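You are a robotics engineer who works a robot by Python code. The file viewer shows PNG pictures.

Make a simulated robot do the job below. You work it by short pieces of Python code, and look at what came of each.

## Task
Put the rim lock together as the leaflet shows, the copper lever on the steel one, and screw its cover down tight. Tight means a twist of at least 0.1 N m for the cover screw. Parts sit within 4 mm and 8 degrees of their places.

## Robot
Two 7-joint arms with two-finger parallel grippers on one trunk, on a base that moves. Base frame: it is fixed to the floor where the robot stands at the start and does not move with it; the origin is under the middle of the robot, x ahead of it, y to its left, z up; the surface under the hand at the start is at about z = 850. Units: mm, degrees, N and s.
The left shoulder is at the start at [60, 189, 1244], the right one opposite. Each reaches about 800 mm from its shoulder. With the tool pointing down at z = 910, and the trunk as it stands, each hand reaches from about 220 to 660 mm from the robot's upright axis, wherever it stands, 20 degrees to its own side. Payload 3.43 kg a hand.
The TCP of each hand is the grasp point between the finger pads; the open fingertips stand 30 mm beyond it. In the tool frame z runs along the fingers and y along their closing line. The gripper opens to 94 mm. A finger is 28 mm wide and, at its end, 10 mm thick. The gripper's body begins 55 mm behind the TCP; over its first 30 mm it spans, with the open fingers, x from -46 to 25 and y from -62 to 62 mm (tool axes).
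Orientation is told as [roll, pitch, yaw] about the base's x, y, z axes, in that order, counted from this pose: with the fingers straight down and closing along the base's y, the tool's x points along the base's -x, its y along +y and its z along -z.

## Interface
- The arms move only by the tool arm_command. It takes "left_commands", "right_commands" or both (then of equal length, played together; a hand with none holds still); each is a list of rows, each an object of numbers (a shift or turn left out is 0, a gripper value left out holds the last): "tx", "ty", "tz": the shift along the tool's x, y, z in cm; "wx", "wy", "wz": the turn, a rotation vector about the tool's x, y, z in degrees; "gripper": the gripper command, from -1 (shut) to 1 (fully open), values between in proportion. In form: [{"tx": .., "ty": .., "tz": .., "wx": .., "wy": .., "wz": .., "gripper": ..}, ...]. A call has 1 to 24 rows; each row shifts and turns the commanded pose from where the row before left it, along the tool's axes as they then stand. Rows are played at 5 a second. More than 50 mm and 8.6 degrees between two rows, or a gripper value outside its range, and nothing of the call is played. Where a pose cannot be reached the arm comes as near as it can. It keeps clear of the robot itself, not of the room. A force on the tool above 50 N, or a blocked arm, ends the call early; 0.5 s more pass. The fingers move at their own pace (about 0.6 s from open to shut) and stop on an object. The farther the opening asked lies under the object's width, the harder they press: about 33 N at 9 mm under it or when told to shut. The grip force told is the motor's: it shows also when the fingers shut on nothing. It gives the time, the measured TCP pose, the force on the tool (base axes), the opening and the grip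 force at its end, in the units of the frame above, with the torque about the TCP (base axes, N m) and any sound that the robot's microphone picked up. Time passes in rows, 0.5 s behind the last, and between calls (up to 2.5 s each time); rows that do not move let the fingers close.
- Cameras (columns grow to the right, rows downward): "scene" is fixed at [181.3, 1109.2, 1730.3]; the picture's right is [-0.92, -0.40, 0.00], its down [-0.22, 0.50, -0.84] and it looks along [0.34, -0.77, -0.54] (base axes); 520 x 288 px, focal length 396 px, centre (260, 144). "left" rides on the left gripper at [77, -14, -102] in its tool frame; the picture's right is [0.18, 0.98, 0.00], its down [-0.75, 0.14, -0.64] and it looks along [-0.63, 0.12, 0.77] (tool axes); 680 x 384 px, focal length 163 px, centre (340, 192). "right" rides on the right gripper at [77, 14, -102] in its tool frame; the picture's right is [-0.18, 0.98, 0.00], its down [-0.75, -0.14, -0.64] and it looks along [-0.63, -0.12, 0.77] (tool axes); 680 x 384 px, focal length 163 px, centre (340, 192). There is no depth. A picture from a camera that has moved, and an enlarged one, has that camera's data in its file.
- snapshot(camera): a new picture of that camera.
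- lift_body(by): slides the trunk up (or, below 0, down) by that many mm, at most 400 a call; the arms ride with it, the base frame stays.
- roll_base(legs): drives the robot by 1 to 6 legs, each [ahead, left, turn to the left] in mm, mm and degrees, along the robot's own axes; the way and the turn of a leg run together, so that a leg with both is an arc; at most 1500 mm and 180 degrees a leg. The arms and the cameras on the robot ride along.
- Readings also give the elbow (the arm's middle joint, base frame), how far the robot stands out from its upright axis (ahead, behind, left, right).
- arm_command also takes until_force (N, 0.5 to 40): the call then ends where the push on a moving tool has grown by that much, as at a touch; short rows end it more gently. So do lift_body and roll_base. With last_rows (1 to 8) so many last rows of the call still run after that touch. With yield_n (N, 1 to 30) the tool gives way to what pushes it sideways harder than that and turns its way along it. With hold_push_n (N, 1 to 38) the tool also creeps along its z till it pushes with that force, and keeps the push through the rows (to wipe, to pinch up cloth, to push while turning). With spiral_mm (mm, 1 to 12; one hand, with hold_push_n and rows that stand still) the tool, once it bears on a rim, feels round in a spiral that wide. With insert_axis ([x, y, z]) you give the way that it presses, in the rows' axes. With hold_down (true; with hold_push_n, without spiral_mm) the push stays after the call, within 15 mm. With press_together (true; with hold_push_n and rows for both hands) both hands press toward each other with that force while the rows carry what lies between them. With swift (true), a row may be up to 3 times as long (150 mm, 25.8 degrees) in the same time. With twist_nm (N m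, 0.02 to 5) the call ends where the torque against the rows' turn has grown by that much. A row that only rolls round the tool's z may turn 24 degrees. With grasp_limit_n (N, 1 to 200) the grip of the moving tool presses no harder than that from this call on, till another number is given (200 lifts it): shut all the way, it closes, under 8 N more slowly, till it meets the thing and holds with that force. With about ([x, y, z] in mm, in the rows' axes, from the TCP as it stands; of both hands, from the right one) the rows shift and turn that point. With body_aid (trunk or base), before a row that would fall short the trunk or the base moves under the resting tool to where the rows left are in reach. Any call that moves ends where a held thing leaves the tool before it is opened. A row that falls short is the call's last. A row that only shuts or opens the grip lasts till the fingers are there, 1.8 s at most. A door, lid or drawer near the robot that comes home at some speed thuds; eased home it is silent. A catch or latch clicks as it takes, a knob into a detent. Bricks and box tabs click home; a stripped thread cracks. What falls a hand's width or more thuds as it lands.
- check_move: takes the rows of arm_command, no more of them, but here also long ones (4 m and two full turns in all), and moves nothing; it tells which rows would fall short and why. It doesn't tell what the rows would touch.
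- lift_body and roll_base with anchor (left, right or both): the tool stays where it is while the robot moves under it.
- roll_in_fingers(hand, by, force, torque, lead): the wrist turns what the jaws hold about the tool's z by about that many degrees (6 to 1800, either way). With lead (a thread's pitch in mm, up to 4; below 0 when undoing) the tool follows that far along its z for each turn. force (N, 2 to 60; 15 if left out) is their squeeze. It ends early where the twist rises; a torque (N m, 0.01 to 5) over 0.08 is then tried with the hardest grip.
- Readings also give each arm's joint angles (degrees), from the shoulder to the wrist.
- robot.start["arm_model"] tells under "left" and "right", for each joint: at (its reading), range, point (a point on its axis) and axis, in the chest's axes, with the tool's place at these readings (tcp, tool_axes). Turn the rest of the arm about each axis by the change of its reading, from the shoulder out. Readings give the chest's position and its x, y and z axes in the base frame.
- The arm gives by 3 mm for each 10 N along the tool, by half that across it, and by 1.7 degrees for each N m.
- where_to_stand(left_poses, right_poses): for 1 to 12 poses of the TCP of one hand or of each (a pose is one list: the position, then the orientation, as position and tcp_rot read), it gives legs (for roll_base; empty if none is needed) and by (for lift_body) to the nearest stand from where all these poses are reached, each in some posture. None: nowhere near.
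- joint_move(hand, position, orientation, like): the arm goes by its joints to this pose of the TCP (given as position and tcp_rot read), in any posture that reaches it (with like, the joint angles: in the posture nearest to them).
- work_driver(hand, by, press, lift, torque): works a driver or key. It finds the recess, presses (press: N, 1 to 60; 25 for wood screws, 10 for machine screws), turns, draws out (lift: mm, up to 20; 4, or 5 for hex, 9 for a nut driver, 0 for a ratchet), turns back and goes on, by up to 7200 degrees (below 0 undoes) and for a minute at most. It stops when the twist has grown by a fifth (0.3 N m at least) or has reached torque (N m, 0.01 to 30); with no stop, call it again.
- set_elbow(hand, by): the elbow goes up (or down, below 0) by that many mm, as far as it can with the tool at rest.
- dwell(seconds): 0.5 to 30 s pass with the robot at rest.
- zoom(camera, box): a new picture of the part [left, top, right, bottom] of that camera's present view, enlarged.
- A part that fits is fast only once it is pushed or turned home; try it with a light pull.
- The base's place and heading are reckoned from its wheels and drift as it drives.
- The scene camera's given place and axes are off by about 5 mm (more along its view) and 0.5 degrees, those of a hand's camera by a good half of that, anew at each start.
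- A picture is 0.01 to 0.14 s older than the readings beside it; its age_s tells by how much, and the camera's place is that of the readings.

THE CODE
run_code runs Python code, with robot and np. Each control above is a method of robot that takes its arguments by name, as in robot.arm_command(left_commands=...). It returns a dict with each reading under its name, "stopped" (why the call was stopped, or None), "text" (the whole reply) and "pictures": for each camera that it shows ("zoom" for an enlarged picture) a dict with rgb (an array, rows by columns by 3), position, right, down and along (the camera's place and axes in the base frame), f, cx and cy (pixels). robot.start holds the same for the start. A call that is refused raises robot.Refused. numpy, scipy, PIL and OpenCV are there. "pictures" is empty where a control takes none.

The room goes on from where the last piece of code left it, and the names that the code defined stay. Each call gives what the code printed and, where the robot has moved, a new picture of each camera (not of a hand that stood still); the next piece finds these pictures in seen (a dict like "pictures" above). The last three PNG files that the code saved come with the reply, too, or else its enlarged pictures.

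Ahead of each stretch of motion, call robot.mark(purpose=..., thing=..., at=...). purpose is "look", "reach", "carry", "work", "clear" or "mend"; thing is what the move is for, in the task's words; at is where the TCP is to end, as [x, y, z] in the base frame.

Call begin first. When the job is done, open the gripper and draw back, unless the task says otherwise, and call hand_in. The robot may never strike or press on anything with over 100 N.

Request:
begin()

```text
The code runs in /workdir/runs/start0.
time_s: 0.0
left_position: [372.4, 182.2, 1121.7]
left_tcp_rot: [-0.1, 0.0, 0.0]
left_force: [0.3, -0.3, 0.6]
left_moment: [0.04, 0.01, 0.0]
left_width: 94.2
left_grip_force: 0.1
left_joint angles: [-1.0, 9.1, 16.8, 118.9, 0.0, 35.1, 0.9]
left_elbow: [184.3, 187.3, 1525.5]
right_position: [323.0, -433.8, 1110.8]
right_tcp_rot: [0.0, -0.1, 0.0]
right_force: [0.6, -0.8, -0.4]
right_moment: [0.0, -0.02, 0.0]
right_width: 94.2
right_grip_force: 0.1
right_joint angles: [43.0, 18.1, 14.7, 109.6, 0.0, 37.4, -43.0]
right_elbow: [179.9, -301.3, 1510.6]
trunk travel left (down, up): [-816.0, 174.0]
robot x, y, heading: [-2.1, -1.5, 0.2]
stands out: [417.0, 230.0, 255.0, 495.0]
chest position: [1.3, -0.9, 1243.2]
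chest axes: [[1.0, 0.0, -0.0011], [0.0, 1.0, 0.0007], [0.0011, -0.0007, 1.0]]
at 0 s; pictures: scene, right, left
```

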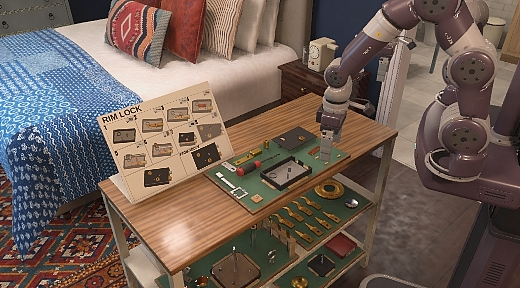

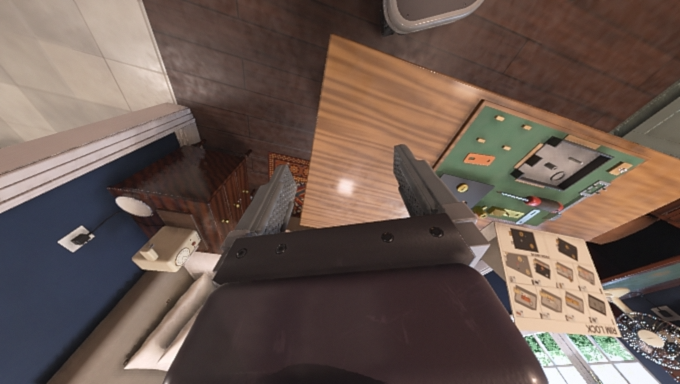

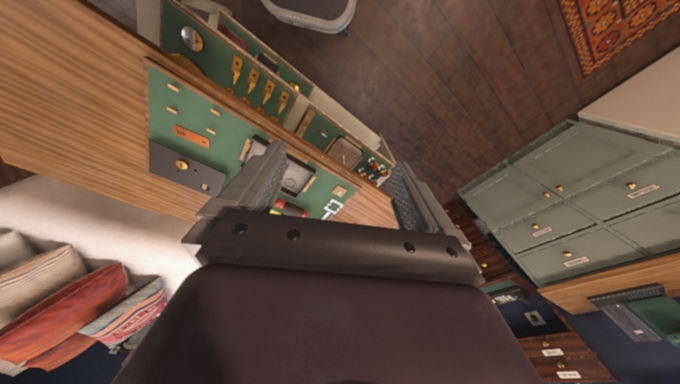

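```python
print(robot.start.keys())
print(robot.start['arm_model'])
r=robot.zoom(camera='scene',box=[95,78,245,208])
print(r['text'])
print({k:(v if k!='rgb' else v.shape) for k,v in r['pictures']['zoom'].items()})
r=robot.zoom(camera='scene',box=[200,115,360,215])
```

```text
dict_keys(['stopped', 'text', 'time_s', 'left_position', 'left_tcp_rot', 'left_force', 'left_moment', 'left_width', 'left_grip_force', 'left_joint angles', 'left_elbow', 'right_position', 'right_tcp_rot', 'right_force', 'right_moment', 'right_width', 'right_grip_force', 'right_joint angles', 'right_elbow', 'trunk travel left (down, up)', 'robot x, y, heading', 'stands out', 'chest position', 'chest axes', 'pictures', 'arm_model'])
{'left': {'at': [-0.98, 9.1, 16.79, 118.93, 0.03, 35.13, 0.94], 'range': [[-129.0, 129.0], [-18.0, 155.0], [-26.0, 95.0], [2.0, 147.0], [-164.0, 164.0], [-115.0, 55.0], [-172.0, 172.0]], 'point': [[58.8, 189.6, -99.7], [58.7, 189.7, 0.3], [83.6, 189.4, 157.1], [183.9, 187.8, 284.9], [262.2, 186.4, 234.3], [368.3, 184.5, 84.1], [368.5, 184.4, 14.1]], 'axis': [[-0.0011, 0.0007, 1.0], [0.017, 0.9999, -0.0007], [0.017, 0.9999, -0.0007], [0.017, 0.9999, -0.0007], [-0.5771, 0.0104, 0.8166], [0.0166, 0.9999, -0.001], [-0.002, 0.001, 1.0]], 'slides': [False, False, False, False, False, False, False], 'tcp': [368.8, 184.3, -120.9], 'tool_axes': [[-1.0, 0.0001, -0.002], [0.0001, 1.0, -0.001], [0.002, -0.001, -1.0]]}, 'right': {'at': [42.98, 18.09, 14.7, 109.6, 0.04, 37.45, -43.01], 'range': [[-129.0, 129.0], [-18.0, 155.0], [-26.0, 95.0], [2.0, 147.0], [-164.0, 164.0], [-115.0, 55.0], [-172.0, 172.0]], 'point': [[58.8, -188.0, -99.4], [58.7, -188.0, 0.6], [94.6, -221.5, 151.6], [178.6, -299.9, 266.4], [237.4, -354.7, 219.1], [319.7, -431.3, 73.6], [320.0, -431.5, 3.6]], 'axis': [[0.0011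, -0.0007, -1.0], [0.6818, 0.7316, 0.0002], [0.6818, 0.7316, 0.0002], [0.6818, 0.7316, 0.0002], [0.4474, -0.4167, -0.7913], [0.6822, 0.7312, 0.0006], [0.0035, -0.0024, -1.0]], 'slides': [False, False, False, False, False, False, False], 'tcp': [320.4, -431.8, -131.4], 'tool_axes': [[-1.0, 0.0, -0.0035], [0.0, 1.0, -0.0024], [0.0035, -0.0024, -1.0]]}}
2.22 times; it has an f, cx and cy of its own
{'position': array([ 181.3, 1109.2, 1730.3]), 'right': array([-0.9157, -0.4018,  0.    ]), 'down': array([-0.2179,  0.4966, -0.8402]), 'along': array([ 0.3376, -0.7694, -0.5423]), 'f': 876.5, 'cx': 459.4, 'cy': 146.2, 'age_s': 0.029, 'rgb': (288, 520, 3)}
at 0 s; pictures: 002_zoom.png, 003_zoom.png
```

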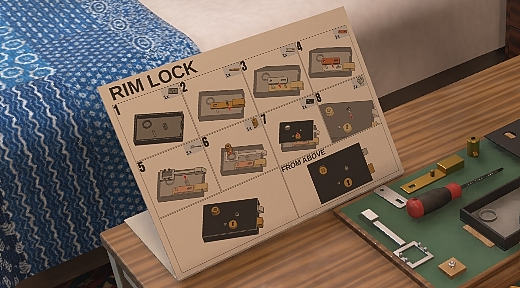

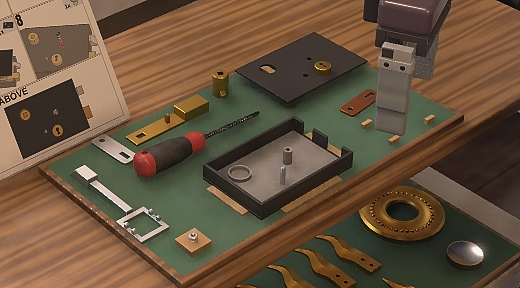

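```python
from PIL import Image
import cv2
def Z(cam,box):
    r=robot.zoom(camera=cam,box=list(box)); return r['pictures']['zoom']
def save(name,rgb,s=1):
    im=Image.fromarray(np.asarray(rgb).astype(np.uint8))
    if s!=1: im=im.resize((int(im.width*s),int(im.height*s)),Image.LANCZOS)
    im.save(name)
a=Z('scene',[100,100,180,146]); b=Z('scene',[150,85,230,131]); c=Z('scene',[108,135,188,181]); d=Z('scene',[160,115,240,161])
save('a.png',a['rgb'],2.5); save('b.png',b['rgb'],2.5); save('c.png',c['rgb'],2.5)
```

```text
at 0 s; pictures: a.png, b.png, c.png
```

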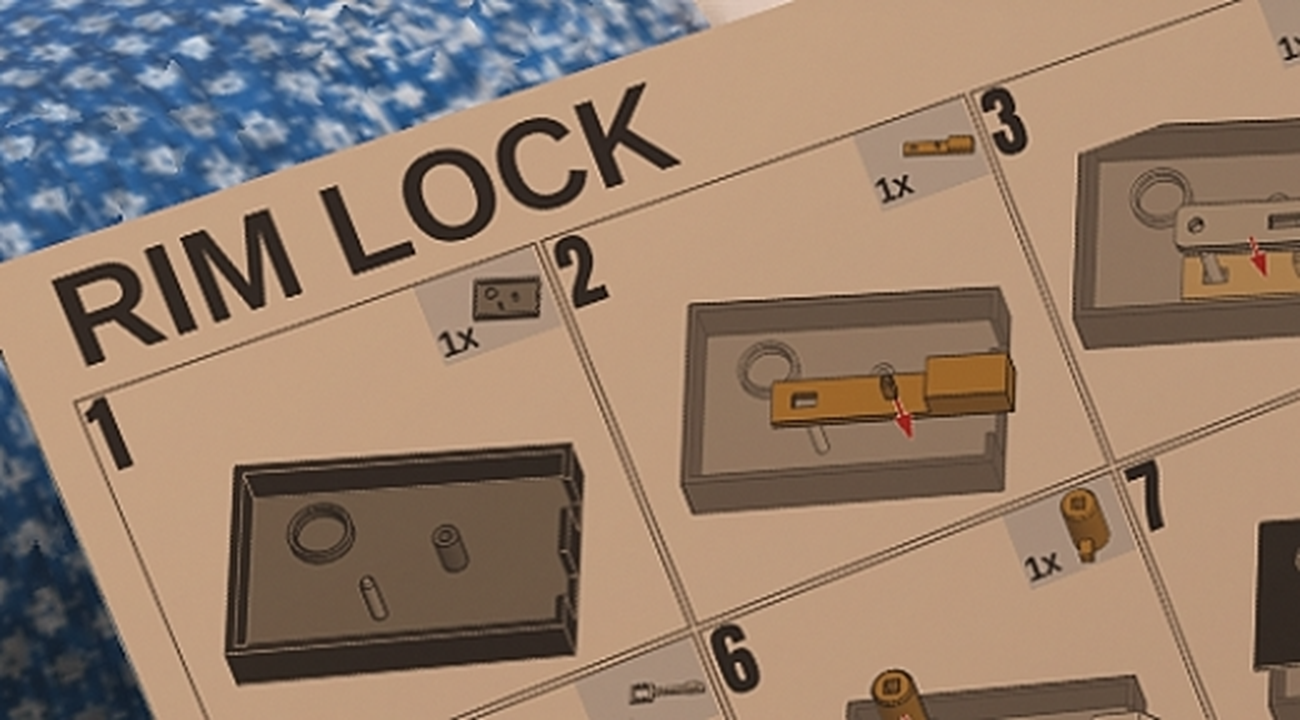

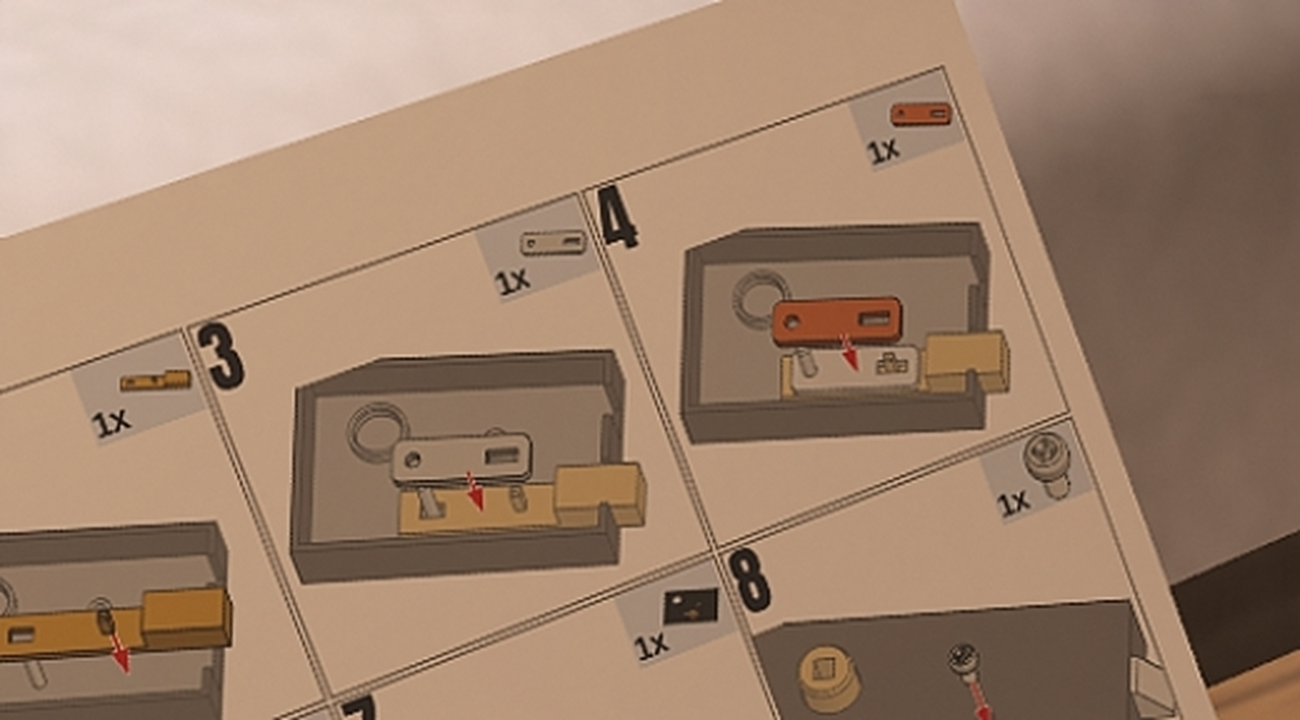

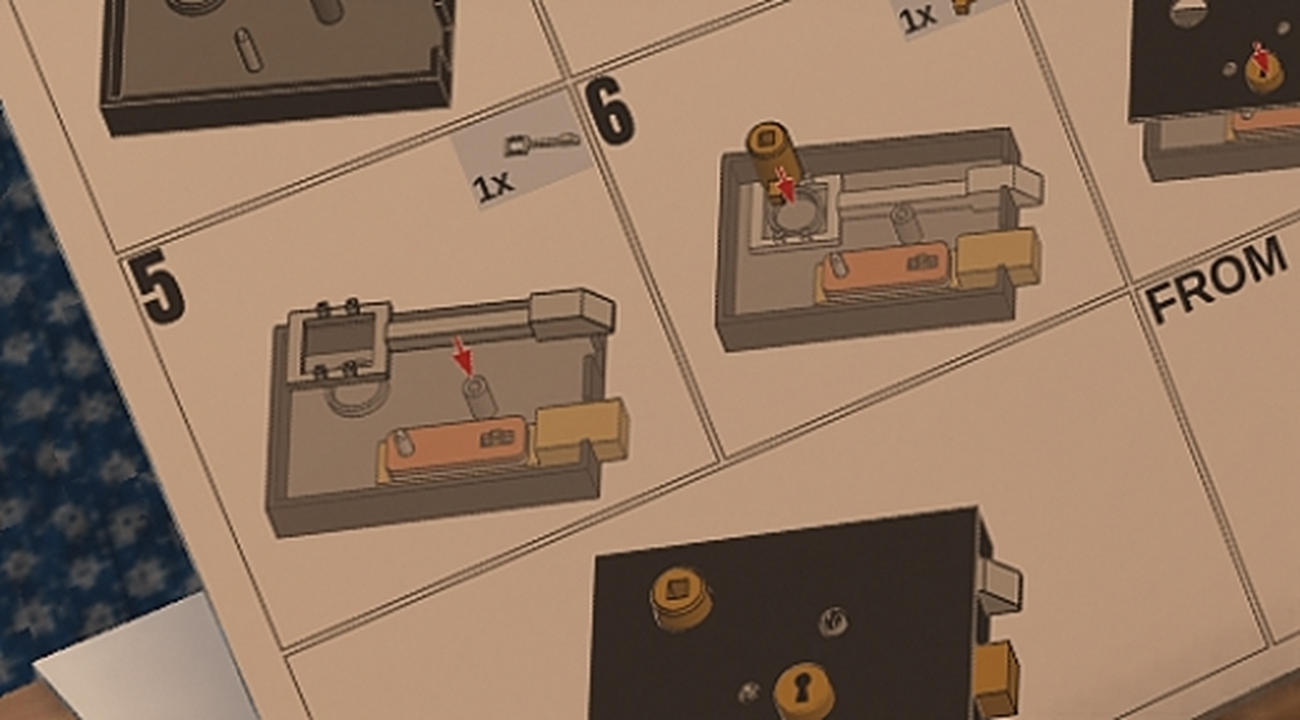

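```python
a=Z('scene',[160,115,240,161]); b=Z('scene',[140,137,230,190]); c=Z('scene',[143,134,183,162]);
save('a.png',a['rgb'],2.5); save('b.png',b['rgb'],2.5); save('c.png',c['rgb'],2.5)
```

```text
at 0 s; pictures: a.png, b.png, c.png
```

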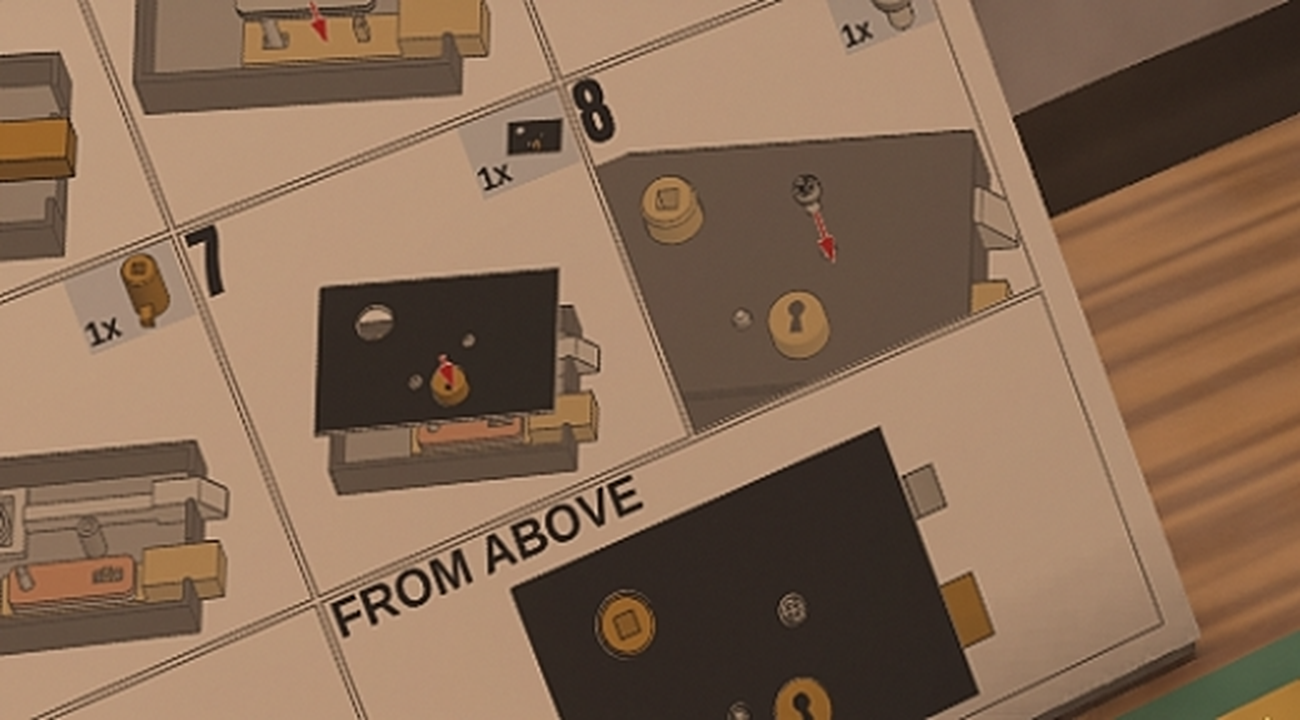

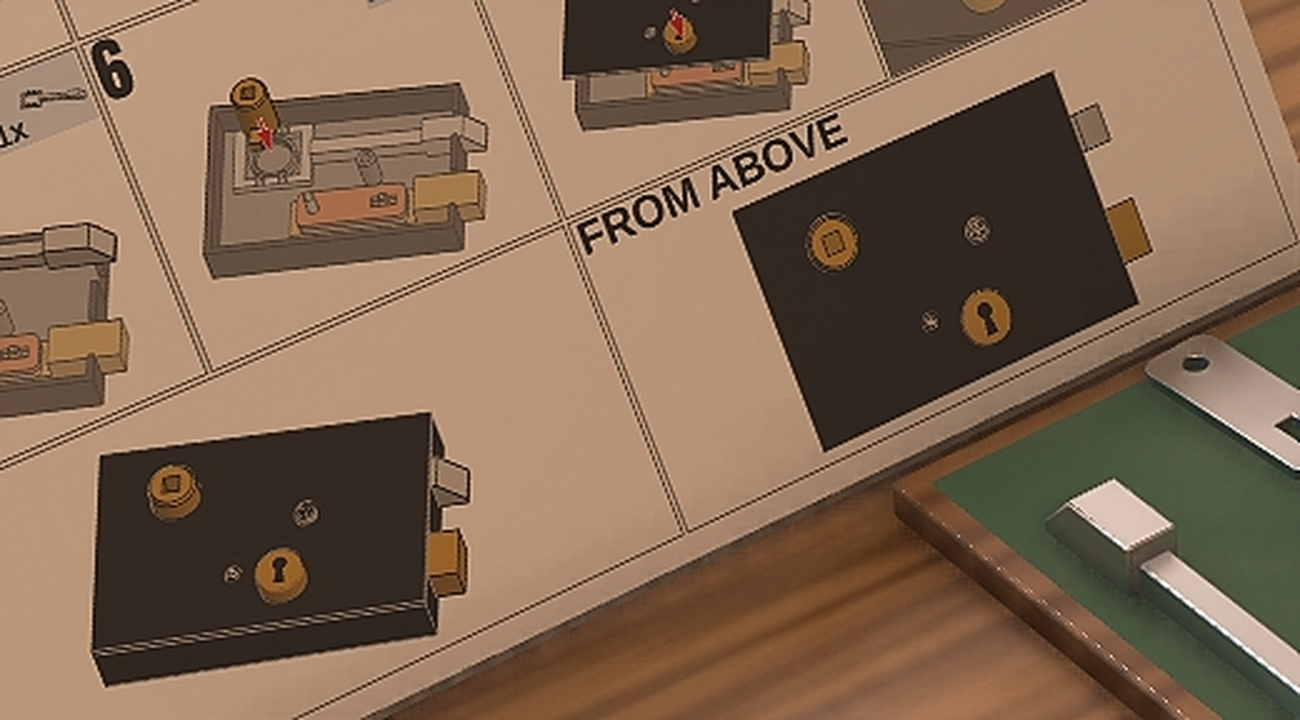

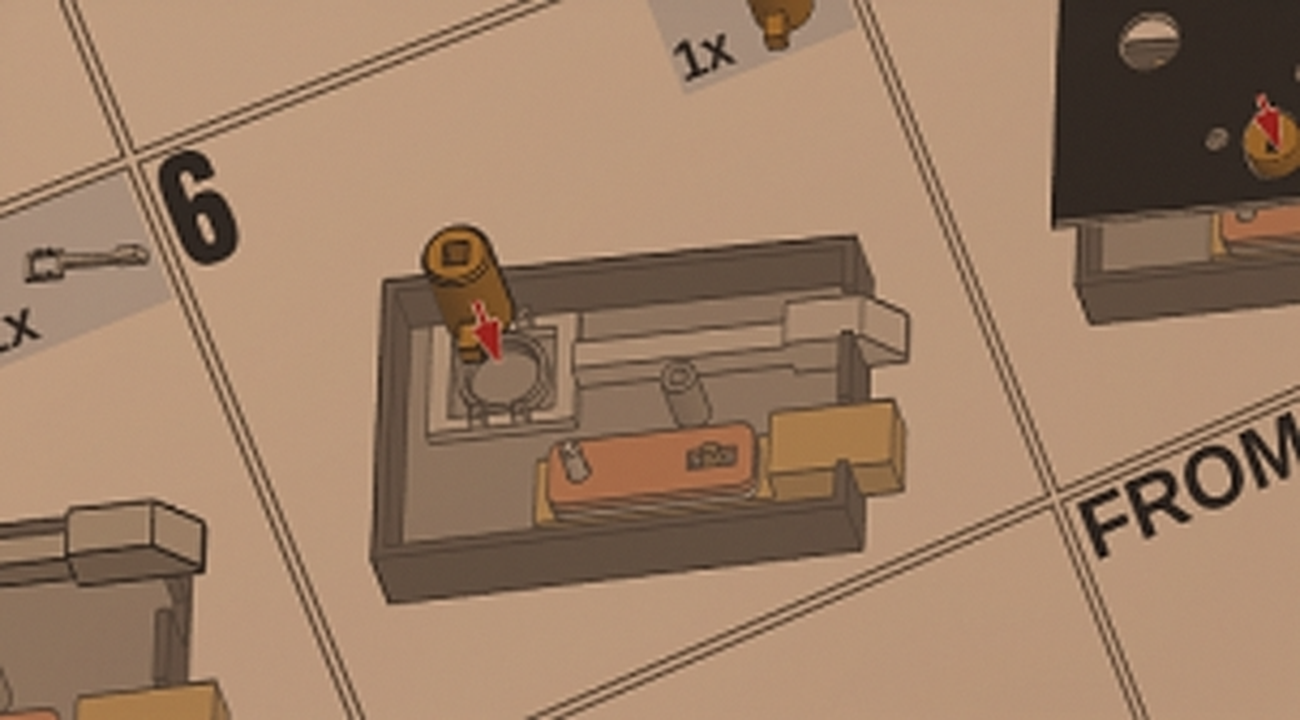

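```python
S1=Z('scene',[200,160,287,212]); S2=Z('scene',[215,133,302,181]); S3=Z('scene',[265,120,352,168]);
save('a.png',S1['rgb'],2.5); save('b.png',S2['rgb'],2.5); save('c.png',S3['rgb'],2.5)
```

```text
at 0 s; pictures: a.png, b.png, c.png
```

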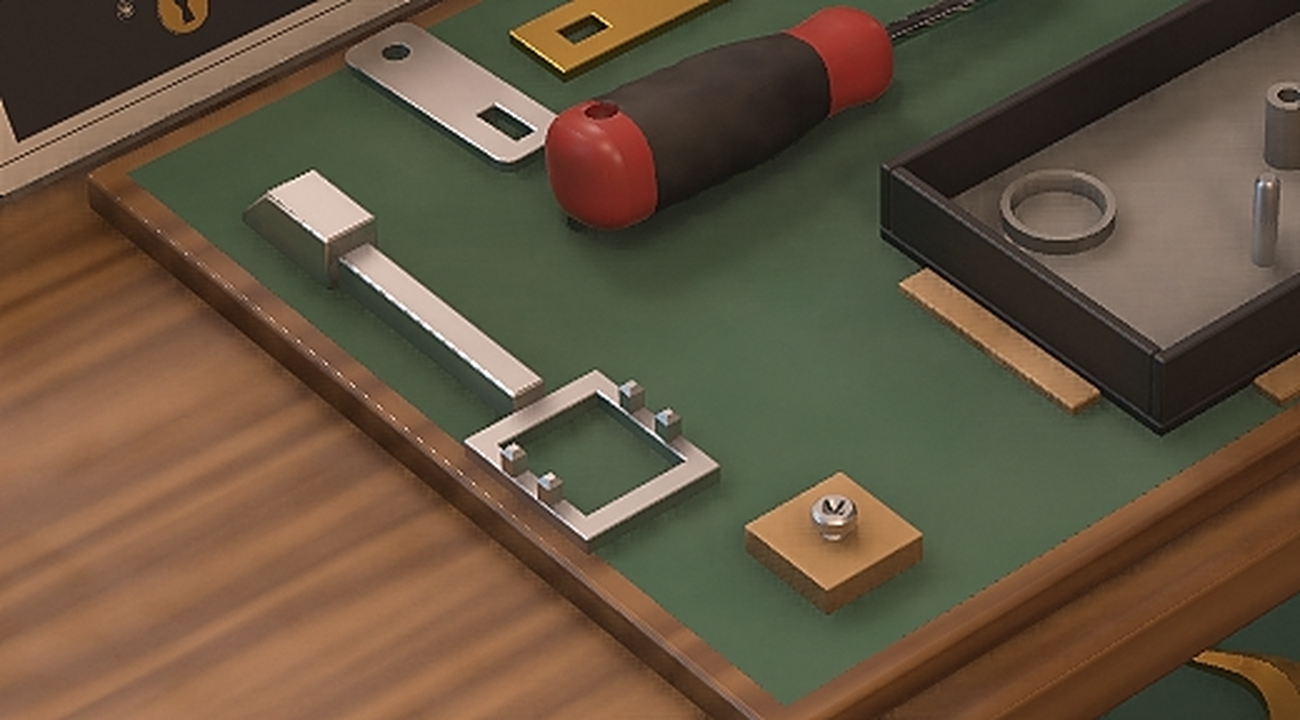

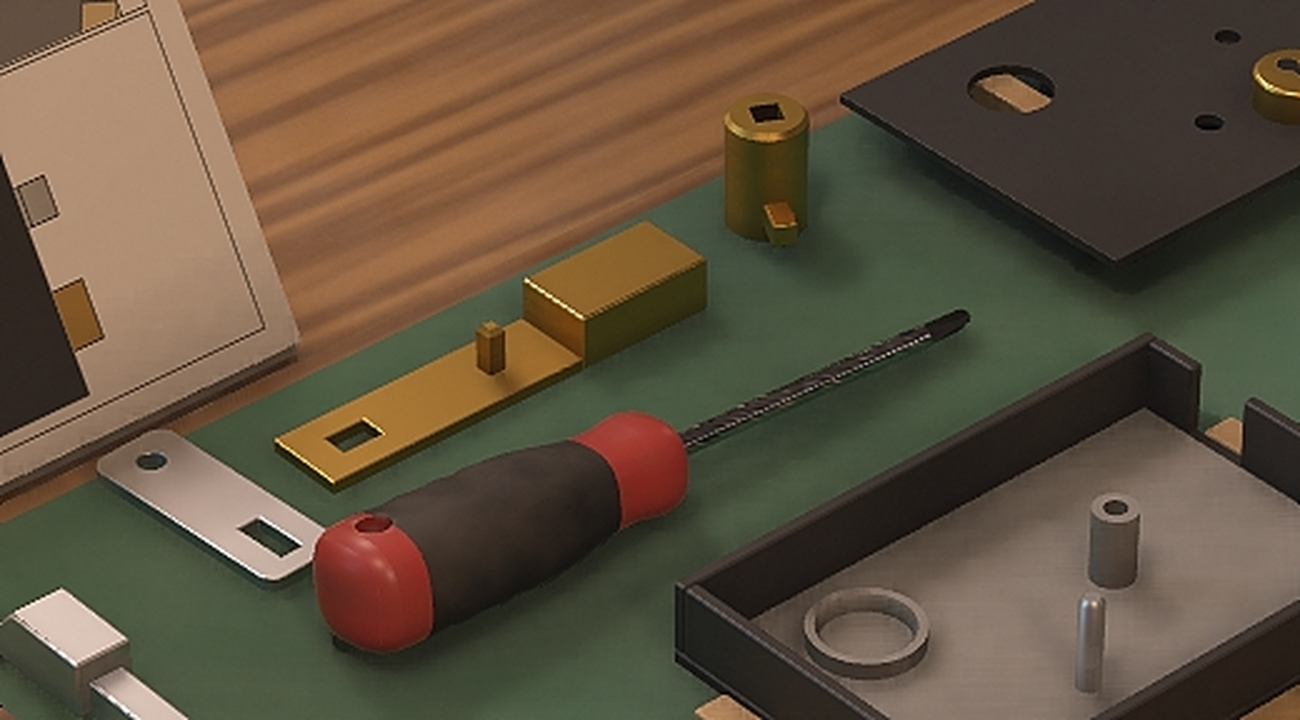

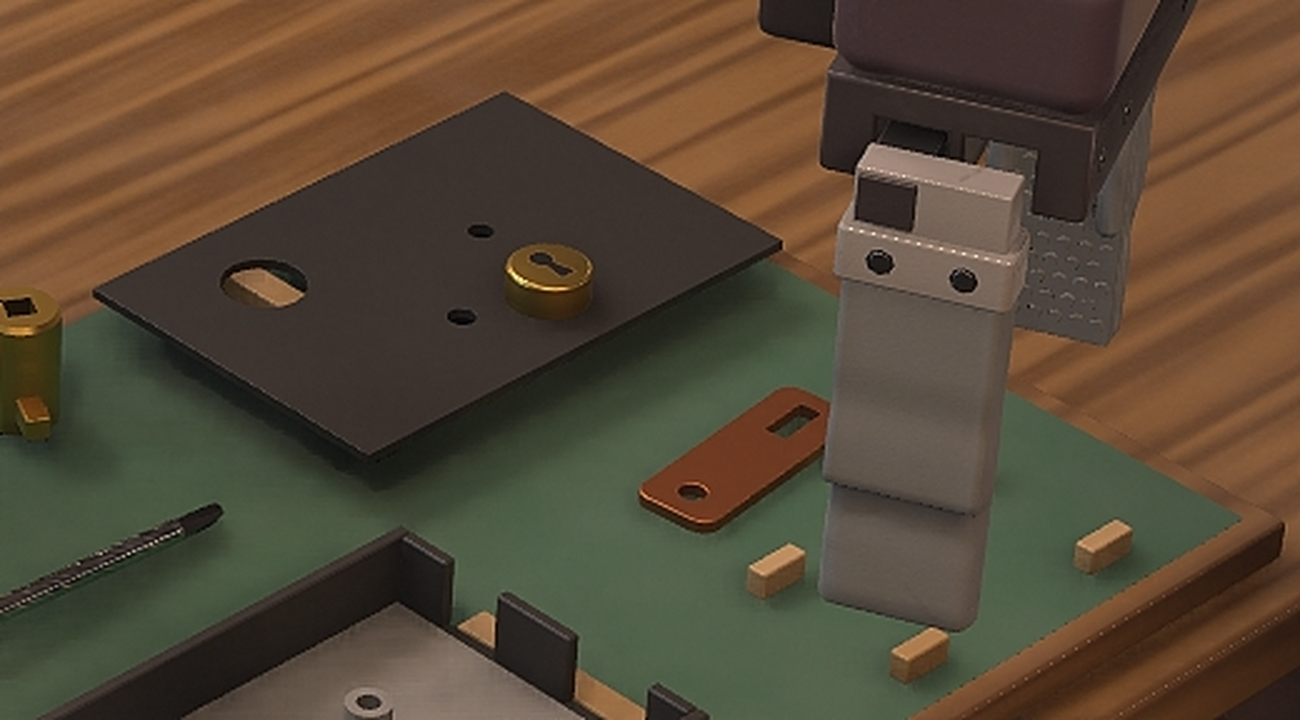

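```python
S4=Z('scene',[245,148,332,196]); R1=Z('right',[420,90,660,240]); L1=Z('left',[130,60,370,230]);
save('a.png',S4['rgb'],2.5); save('b.png',R1['rgb'],2); save('c.png',L1['rgb'],2)
```

```text
at 0 s; pictures: a.png, b.png, c.png
```

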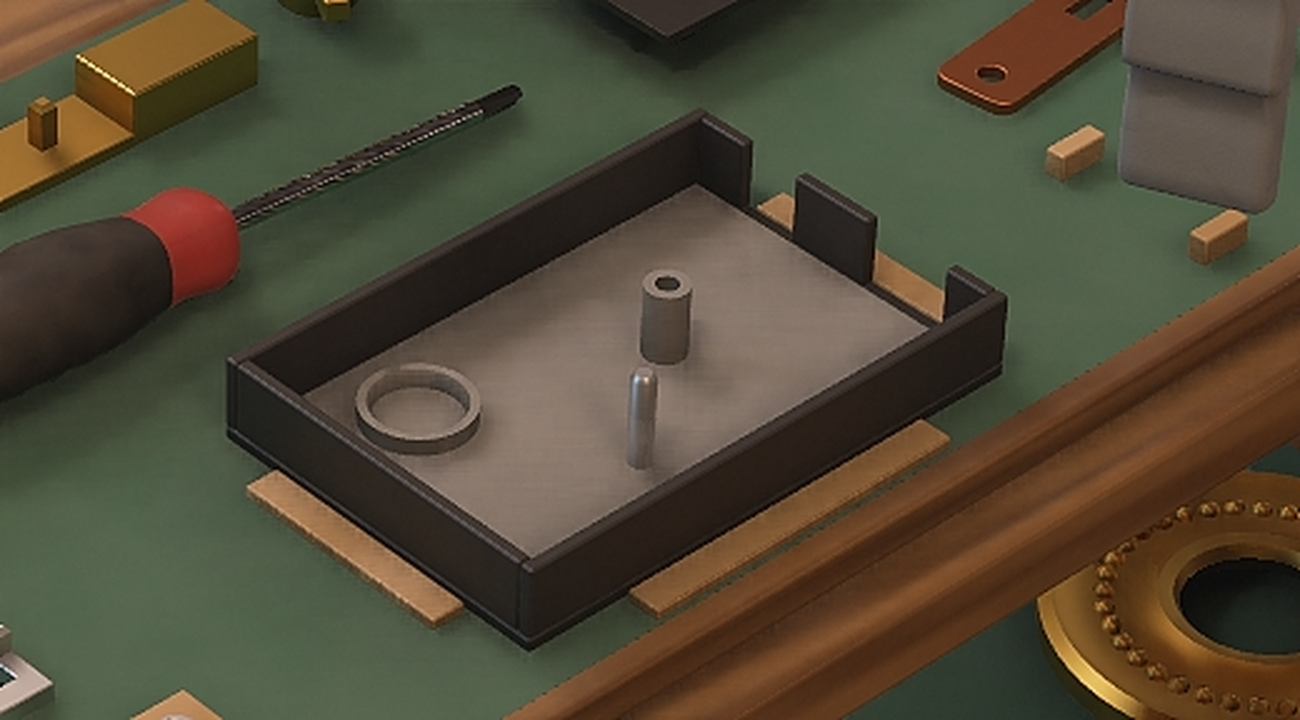

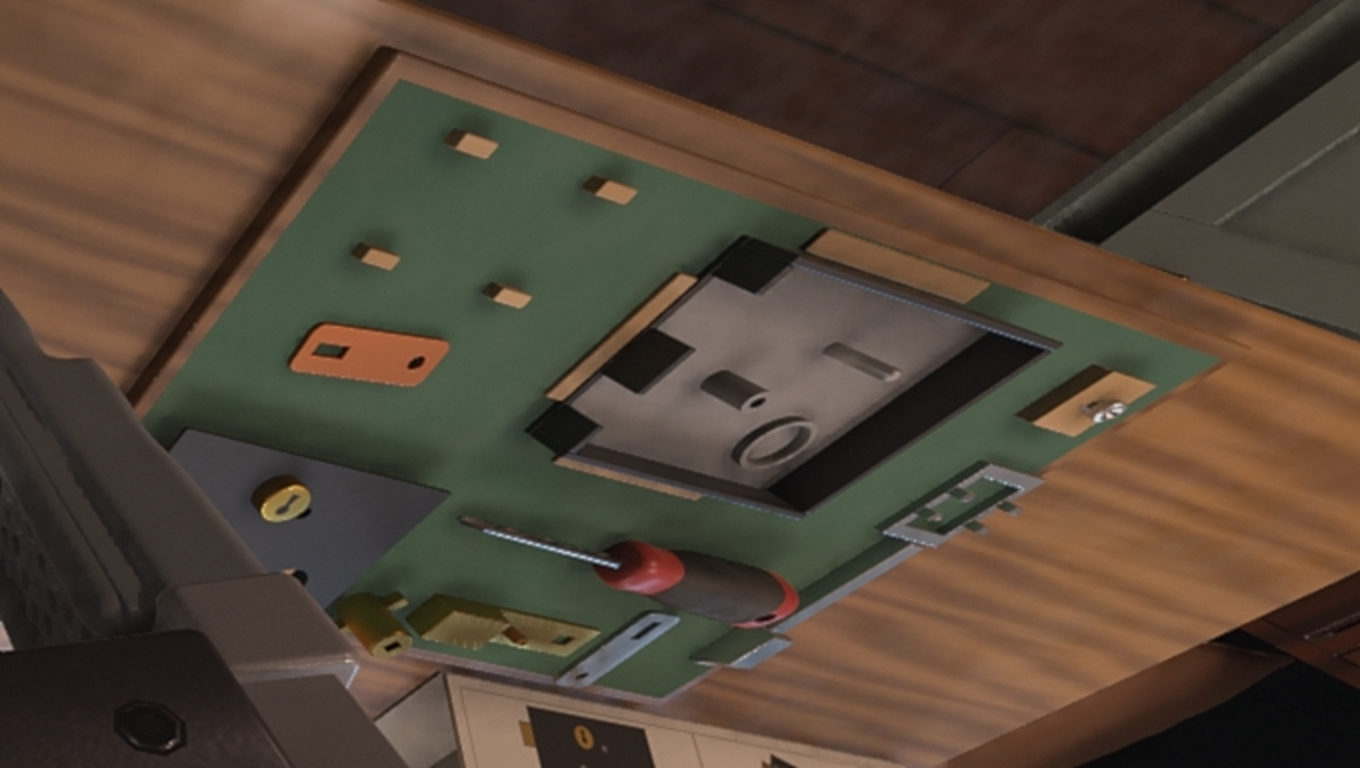

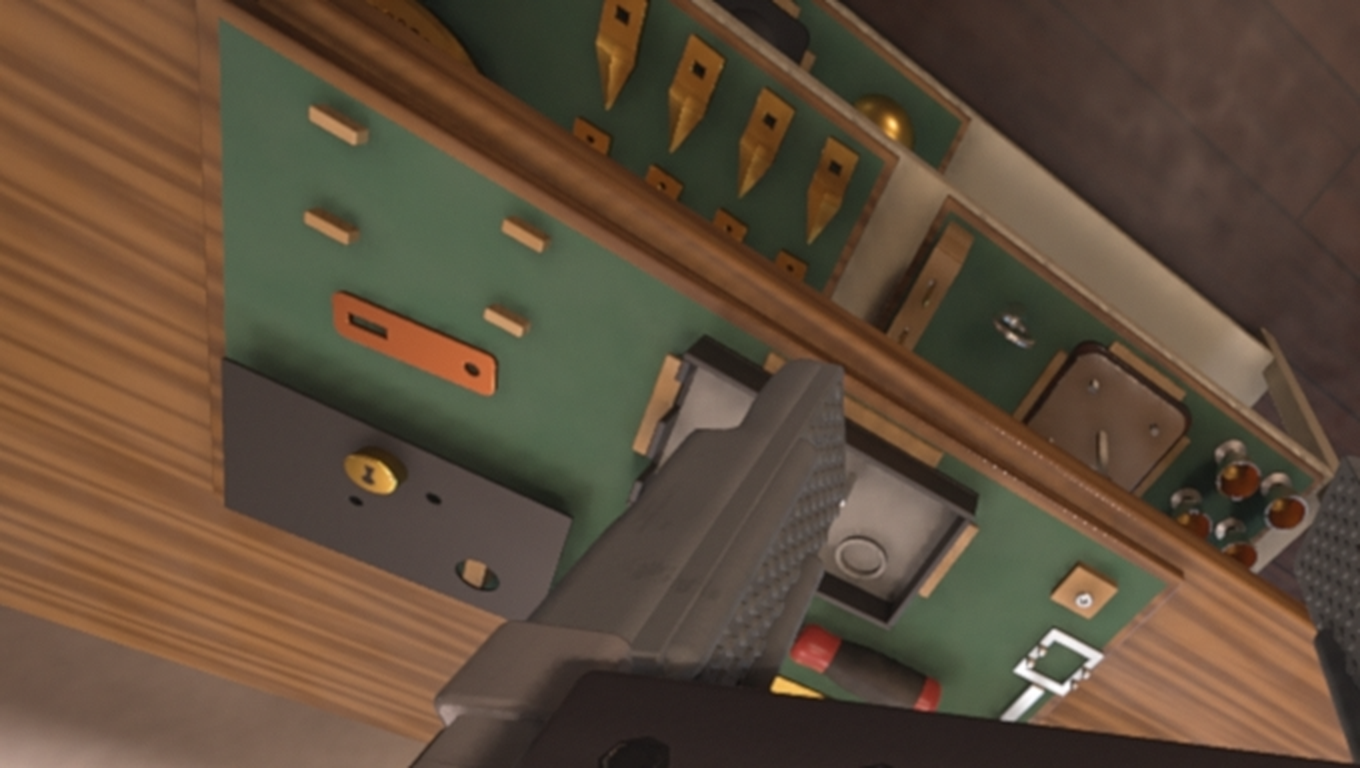

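```python
from scipy.spatial.transform import Rotation as Rot
from scipy.optimize import least_squares
np.set_printoptions(precision=2,suppress=True,linewidth=150)
def camR(c):
    M=np.array([c['right'],c['down'],c['along']],float).T
    U,_,Vt=np.linalg.svd(M); return U@Vt
def ray(c,uv,s=1):
    d=camR(c)@np.array([(uv[0]/s-c['cx'])/c['f'],(uv[1]/s-c['cy'])/c['f'],1.]); return np.array(c['position'],float),d/np.linalg.norm(d)
def proj(c,P,s=1):
    q=(np.asarray(P,float)-np.array(c['position'],float))@camR(c)
    return np.stack([c['f']*q[...,0]/q[...,2]+c['cx'],c['f']*q[...,1]/q[...,2]+c['cy']],-1)*s
def onz(c,uv,z,s=1):
    o,d=ray(c,uv,s); return o+d*(z-o[2])/d[2]
def tri(obs):
    A=np.zeros((3,3));b=np.zeros(3);L=[]
    for c,uv,s in obs:
        o,d=ray(c,uv,s); M=np.eye(3)-np.outer(d,d); A+=M;b+=M@o;L.append((o,M))
    P=np.linalg.solve(A,b); return P,np.array([np.linalg.norm(M@(P-o)) for o,M in L])
pts={
'M1':[(S3,(1243,518),2.5),(R1,(400,80),2),(L1,(219,19),2)],
'M2':[(S1,(787,706),2.5),(R1,(1221,360),2),(L1,(1168,582),2)],
'M3':[(S1,(129,174),2.5),(R1,(663,697),2)],
'Ca':[(S4,(527,568),2.5),(R1,(1061,345),2),(L1,(978,515),2)],
'Cb':[(S4,(227,360),2.5),(R1,(804,517),2),(L1,(888,628),2)],
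'Cd':[(S4,(1008,294),2.5),(R1,(800,255),2),(L1,(681,355),2)],
'post':[(S4,(667,283),2.5),(R1,(757,401),2)],
'pin':[(S4,(645,371),2.5),(R1,(896,375),2)],
'ring':[(S4,(418,402),2.5),(R1,(780,440),2),(L1,(861,558),2)],
'screw':[(S1,(834,508),2.5),(R1,(1108,411),2),(L1,(1084,601),2)],
'cuhole':[(S3,(693,491),2.5),(R1,(417,363),2),(L1,(472,370),2)],
'cuwin':[(S3,(793,420),2.5),(R1,(331,351),2),(L1,(367,325),2)],
'boss':[(S3,(549,265),2.5),(R1,(286,502),2),(L1,(371,474),2)],
'covc':[(S3,(372,455),2.5),(R1,(450,491),2),(L1,(572,518),2)],
'foll':[(S2,(766,112),2.5),(R1,(392,647),2)],
'sthole':[(S2,(151,460),2.5),(R1,(579,678),2)],
'stwin':[(S2,(269,537),2.5),(R1,(647,630),2)],
'tip':[(S2,(970,316),2.5),(R1,(458,519),2)],
'boltslot':[(S2,(353,436),2.5),(R1,(561,640),2)],
'latchc1':[(S1,(719,465),2.5),(R1,(990,463),2),(L1,(1055,629),2)],
'latchc2':[(S1,(590,540),2.5),(R1,(1043,481),2),(L1,(1103,655),2)],
}
for k,o in pts.items(): print(k,*tri(o))
for c in (S1,R1,L1): print({k:(v if k!='rgb' else v.shape) for k,v in c.items()})
```

```text
M1 [ 368.71 -161.57  872.78] [8.92 2.15 8.04]
M2 [570.58 264.46 868.69] [8.95 5.08 6.3 ]
M3 [808.15 150.55 870.08] [9.27 9.27]
Ca [527.34 143.72 892.39] [10.52  5.17  7.77]
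Cb [618.79  99.27 892.47] [10.47  6.05  5.12]
Cd [460.65   2.1  894.29] [8.98 4.72 5.74]
post [536.02  26.11 895.44] [7.16 7.16]
pin [526.62  67.68 901.2 ] [6.85 6.85]
ring [578.53  79.13 877.78] [10.98  6.73  5.59]
screw [582.04 213.35 882.8 ] [9.44 6.35 5.82]
cuhole [ 498.57 -111.43  875.42] [10.24  4.13  7.03]
cuwin [ 484.06 -152.83  875.95] [10.45  3.77  7.37]
boss [ 555.57 -164.18  897.47] [11.79  5.69  6.66]
covc [573.37 -76.7  886.66] [11.06  5.66  6.29]
foll [672.56 -82.56 906.24] [8.83 8.83]
sthole [768.49  79.15 874.48] [8.49 8.49]
stwin [726.71  96.16 874.66] [8.91 8.91]
tip [605.13 -57.03 878.57] [7.69 7.69]
boltslot [727.09  50.07 874.51] [8.73 8.73]
latchc1 [617.53 200.68 873.29] [10.19  6.44  6.04]
latchc2 [634.89 236.28 873.12] [9.16 5.72 5.67]
{'position': array([ 181.3, 1109.2, 1730.3]), 'right': array([-0.92, -0.4 ,  0.  ]), 'down': array([-0.22,  0.5 , -0.84]), 'along': array([ 0.34, -0.77, -0.54]), 'f': 2191.2, 'cx': 351.4, 'cy': -88.6, 'age_s': 0.029, 'rgb': (288, 520, 3)}
{'position': array([ 245.5, -418.1, 1211.7]), 'right': array([ 0.18,  0.98, -0.  ]), 'down': array([ 0.75, -0.14,  0.64]), 'along': array([ 0.63, -0.12, -0.77]), 'f': 418.1, 'cx': -172.0, 'cy': 261.1, 'age_s': 0.041, 'rgb': (384, 680, 3)}
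{'position': array([ 293.1,  166.9, 1225.4]), 'right': array([-0.18,  0.98,  0.  ]), 'down': array([0.75, 0.14, 0.64]), 'along': array([ 0.63,  0.12, -0.77]), 'f': 369.0, 'cx': 543.3, 'cy': 298.2, 'age_s': 0.038, 'rgb': (384, 680, 3)}
at 0 s; pictures: none, as the robot has not moved
```

```python
P0=robot.start['pictures']
B1=Z('right',[300,0,540,135]); B2=Z('left',[200,0,440,135]); B3=Z('scene',[280,150,520,288])
save('a.png',B1['rgb'],1.5); save('b.png',B2['rgb'],1.5); save('c.png',B3['rgb'],2)
```

```text
at 0 s; pictures: a.png, b.png, c.png
```

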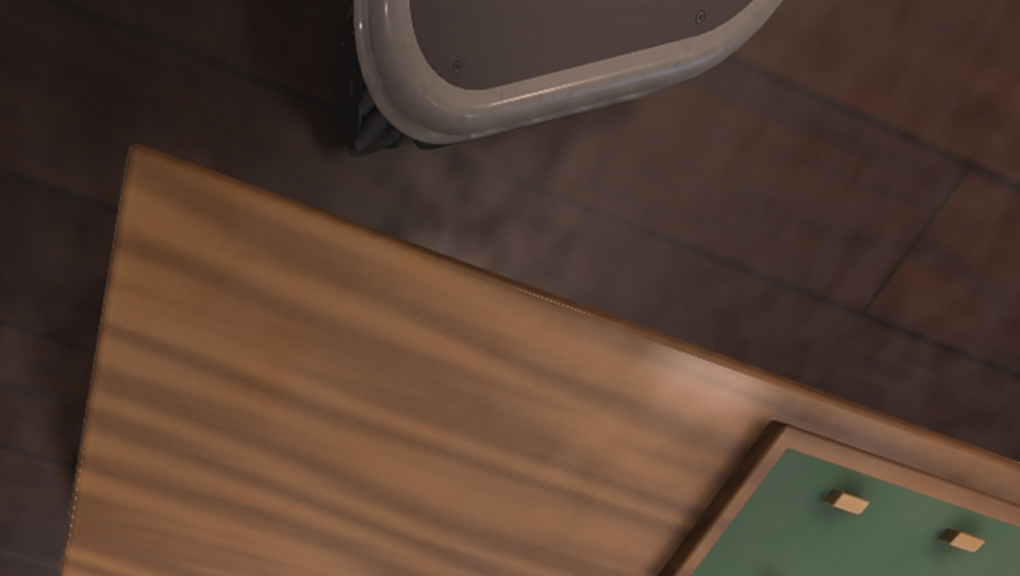

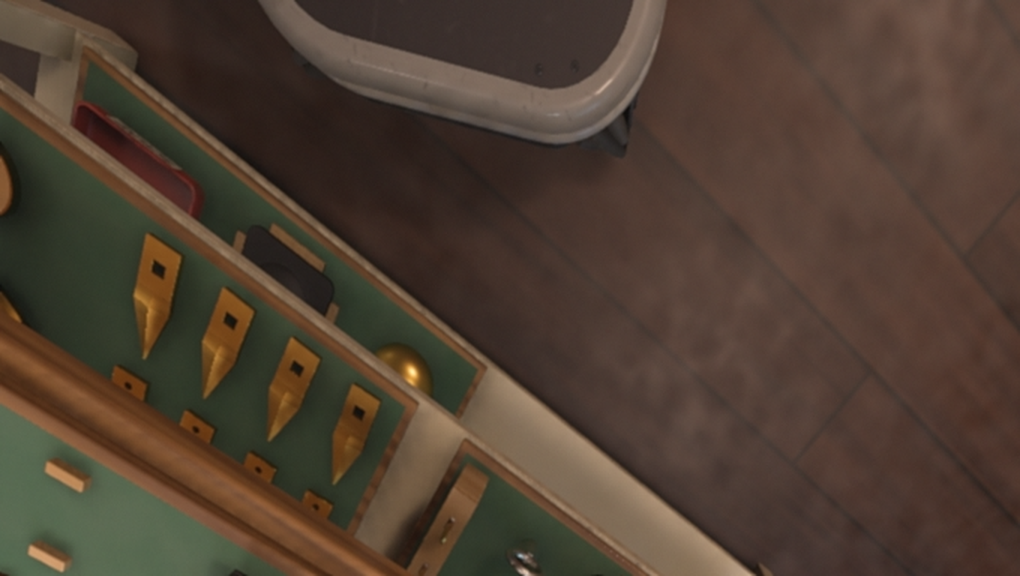

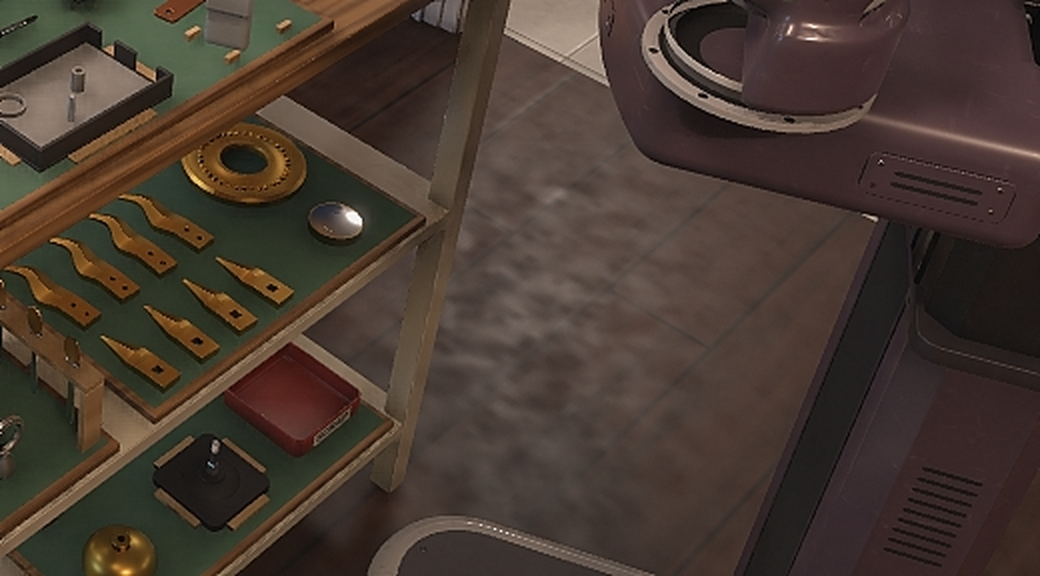

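```python
def adj(c,p):
    c=dict(c); Rm=Rot.from_rotvec(np.radians(p[3:6])).as_matrix()@camR(c)
    c['position']=np.array(c['position'],float)+p[:3]; c['right'],c['down'],c['along']=Rm.T; return c
def which(c): 
    return 0 if c['position'][1]>1000 else (1 if c['position'][1]<-300 else 2)
names=list(pts)
def res(x):
    out=[]
    cp=x[:18].reshape(3,6); X=x[18:].reshape(-1,3)
    for k,P in zip(names,X):
        for c,uv,s in pts[k]:
            out+=list((proj(adj(c,cp[which(c)]),P,s)-uv)/2.0)
    out+=list(cp[0]/[4,4,4,.35,.35,.35])+list(cp[1]/[2,2,2,.2,.2,.2])+list(cp[2]/[2,2,2,.2,.2,.2])
    D=dict(zip(names,X))
    out+=[(D['M1'][2]-D['M2'][2])/.3,(D['M1'][2]-D['M3'][2])/.3,(D['Ca'][2]-D['Cb'][2])/.3,(D['Ca'][2]-D['Cd'][2])/.3]
    return np.array(out)
x0=np.r_[np.zeros(18),np.concatenate([tri(pts[k])[0] for k in names])]
sol=least_squares(res,x0,loss='soft_l1'); cp0=sol.x[:18].reshape(3,6); print(cp0, np.sqrt(np.mean(sol.fun**2)))
D0=dict(zip(names,sol.x[18:].reshape(-1,3)))
tv=D0['M2']-D0['M1']; tv[2]=0; tv/=np.linalg.norm(tv); nv=np.array([tv[1],-tv[0],0]); print(np.degrees(np.arctan2(nv[1],nv[0])))
nt=lambda P:np.array([P@nv,P@tv,P[2]])
for k in names: print(k,D0[k],nt(D0[k]))
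print('base',tri([(B1,(457,67),1.5),(B3,(423,550),2)]), tri([(B1,(701,17),1.5),(B2,(575,66),1.5)]))
for z in (150,200,250): print(z,onz(B1,(440,147),z,1.5),onz(B1,(680,85),z,1.5),onz(B2,(560,146),z,1.5),onz(B2,(350,88),z,1.5))
print('wheel',onz(B1,(352,155),50,1.5),onz(B2,(623,156),50,1.5))
print('table',nt(onz(B1,(131,144),850,1.5)),nt(onz(B1,(1019,462),850,1.5)), 'leg',nt(onz(adj(B3,cp0[0]),(392,492),0,2)))
```

```text
[[-0.38 -0.81 -2.93  0.5   0.26 -0.04]
 [-1.86 -0.76  2.33  0.31 -0.09  0.02]
 [ 2.13  1.02 -1.05  0.02 -0.07  0.13]] 0.5446359864884912
-25.26301172314325
M1 [ 368.25 -155.45  866.58] [399.37  16.57 866.58]
M2 [569.66 271.35 866.59] [399.37 488.51 866.59]
M3 [806.35 159.39 866.58] [661.21 488.28 866.58]
Ca [526.95 149.62 890.17] [412.69 360.2  890.17]
Cb [618.18 106.57 890.12] [513.57 360.2  890.12]
Cd [459.79   9.46 890.27] [411.78 204.78 890.27]
post [534.86  37.72 890.16] [467.61 262.38 890.16]
pin [525.17  79.81 896.64] [440.88 296.3  896.64]
ring [578.37  85.91 875.26] [486.39 324.53 875.26]
screw [580.99 219.67 880.47] [431.67 446.61 880.47]
cuhole [ 498.38 -104.99  870.56] [495.52 117.75 870.56]
cuwin [ 484.19 -146.62  870.55] [500.46  74.04 870.55]
boss [ 555.91 -158.2   892.69] [570.26  94.18 892.69]
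covc [573.06 -70.37 882.64] [548.28 180.93 882.64]
foll [671.91 -74.13 899.72] [639.28 219.71 899.72]
sthole [766.67  88.19 869.76] [655.71 406.95 869.76]
stwin [725.33 105.57 870.5 ] [610.9  405.03 870.5 ]
tip [604.31 -47.3  871.76] [566.7  215.12 871.76]
boltslot [725.75  59.25 869.6 ] [631.05 363.32 869.6 ]
latchc1 [616.69 206.86 871.15] [469.43 450.26 871.15]
latchc2 [633.54 242.69 870.82] [469.38 489.86 870.82]
base (array([ 181.48, -134.44,  269.25]), array([3.51, 3.51])) (array([173.85, 121.99, 190.38]), array([7.75, 7.75]))
150 [ 228.39 -112.48  150.  ] [226.3  134.48 150.  ] [224.58 114.6  150.  ] [ 221.25 -114.31  150.  ]
200 [ 229.19 -126.87  200.  ] [227.2  108.46 200.  ] [227.77 117.04 200.  ] [ 224.59 -101.23  200.  ]
250 [ 230.   -141.27  250.  ] [228.11  82.44 250.  ] [230.95 119.47 250.  ] [227.93 -88.16 250.  ]
wheel [ 214.37 -188.26   50.  ] [212.86 187.24  50.  ]
table [ 379.4  -294.23  850.  ] [378.75 138.48 850.  ] leg [ 382.11 -272.21    0.  ]
at 0 s; pictures: none, as the robot has not moved
```

```python
tgt=90*nv+210*tv
robot.mark(purpose='reach',thing='rim lock parts on the mat',at=[float(v) for v in (tgt+374*nv+183*tv+np.array([0,0,1122]))])
r=robot.roll_base(legs=[[136,188,-25.5]])
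print(r['text'])
```

```text
time_s: 2.2
left_position: [588.3, 153.7, 1122.2]
left_tcp_rot: [0.0, 0.1, -25.7]
left_force: [-0.2, 0.2, 1.1]
left_moment: [0.0, 0.04, 0.0]
left_width: 94.2
left_grip_force: 0.1
left_joint angles: [-1.0, 9.1, 16.7, 118.9, 0.0, 35.3, 1.1]
left_elbow: [417.8, 240.5, 1530.2]
right_position: [278.7, -379.0, 1111.6]
right_tcp_rot: [-0.1, 0.2, -25.5]
right_force: [0.9, 0.2, -0.4]
right_moment: [0.01, 0.03, 0.03]
right_width: 94.2
right_grip_force: 0.0
right_joint angles: [43.0, 18.2, 14.7, 109.5, 0.0, 37.6, -43.0]
right_elbow: [207.8, -198.9, 1511.5]
trunk travel left (down, up): [-816.0, 174.0]
robot x, y, heading: [175.5, 148.9, -25.4]
stands out: [418.0, 250.0, 261.0, 495.0]
chest position: [176.3, 148.9, 1244.0]
chest axes: [[0.9014, -0.4329, -0.002], [0.4329, 0.9014, -0.0001], [0.0018, -0.0008, 1.0]]
at 2 s; pictures: scene, right, left
```

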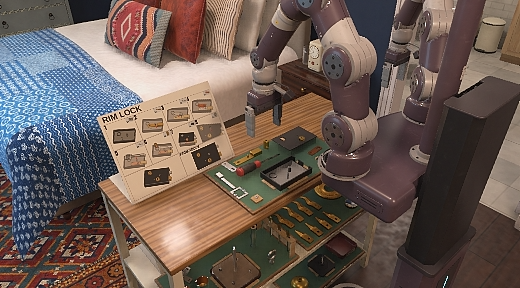

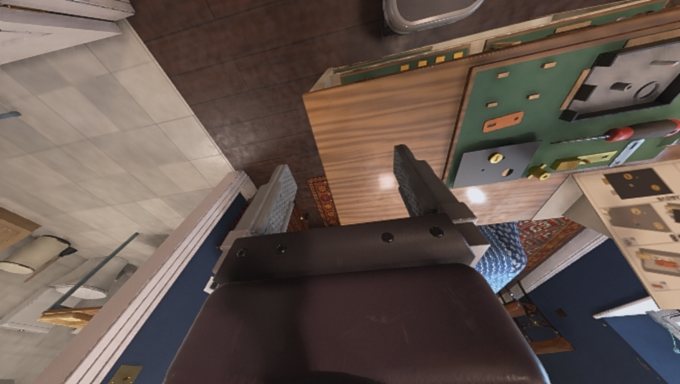

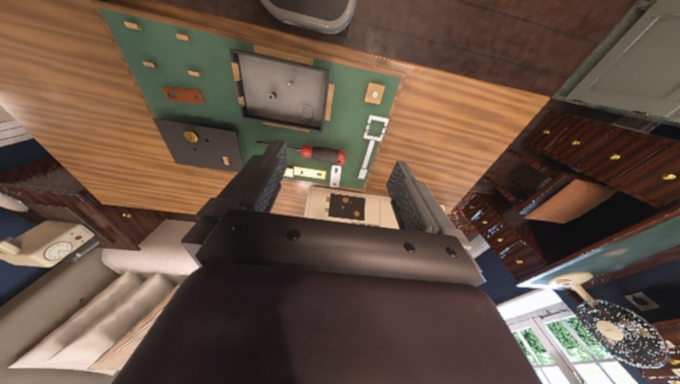

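```python
st=r
LA=Z('left',[222,40,342,136]); LB=Z('left',[280,125,394,192]); LC=Z('left',[140,80,254,175]); LD=Z('left',[320,75,434,145])
RA=Z('right',[550,35,680,125]); RB=Z('right',[520,110,680,185]); RC=Z('right',[445,100,560,190])
save('a.png',LA['rgb'],2); save('b.png',LB['rgb'],2); save('c.png',LC['rgb'],2)
```

```text
at 2 s; pictures: a.png, b.png, c.png
```

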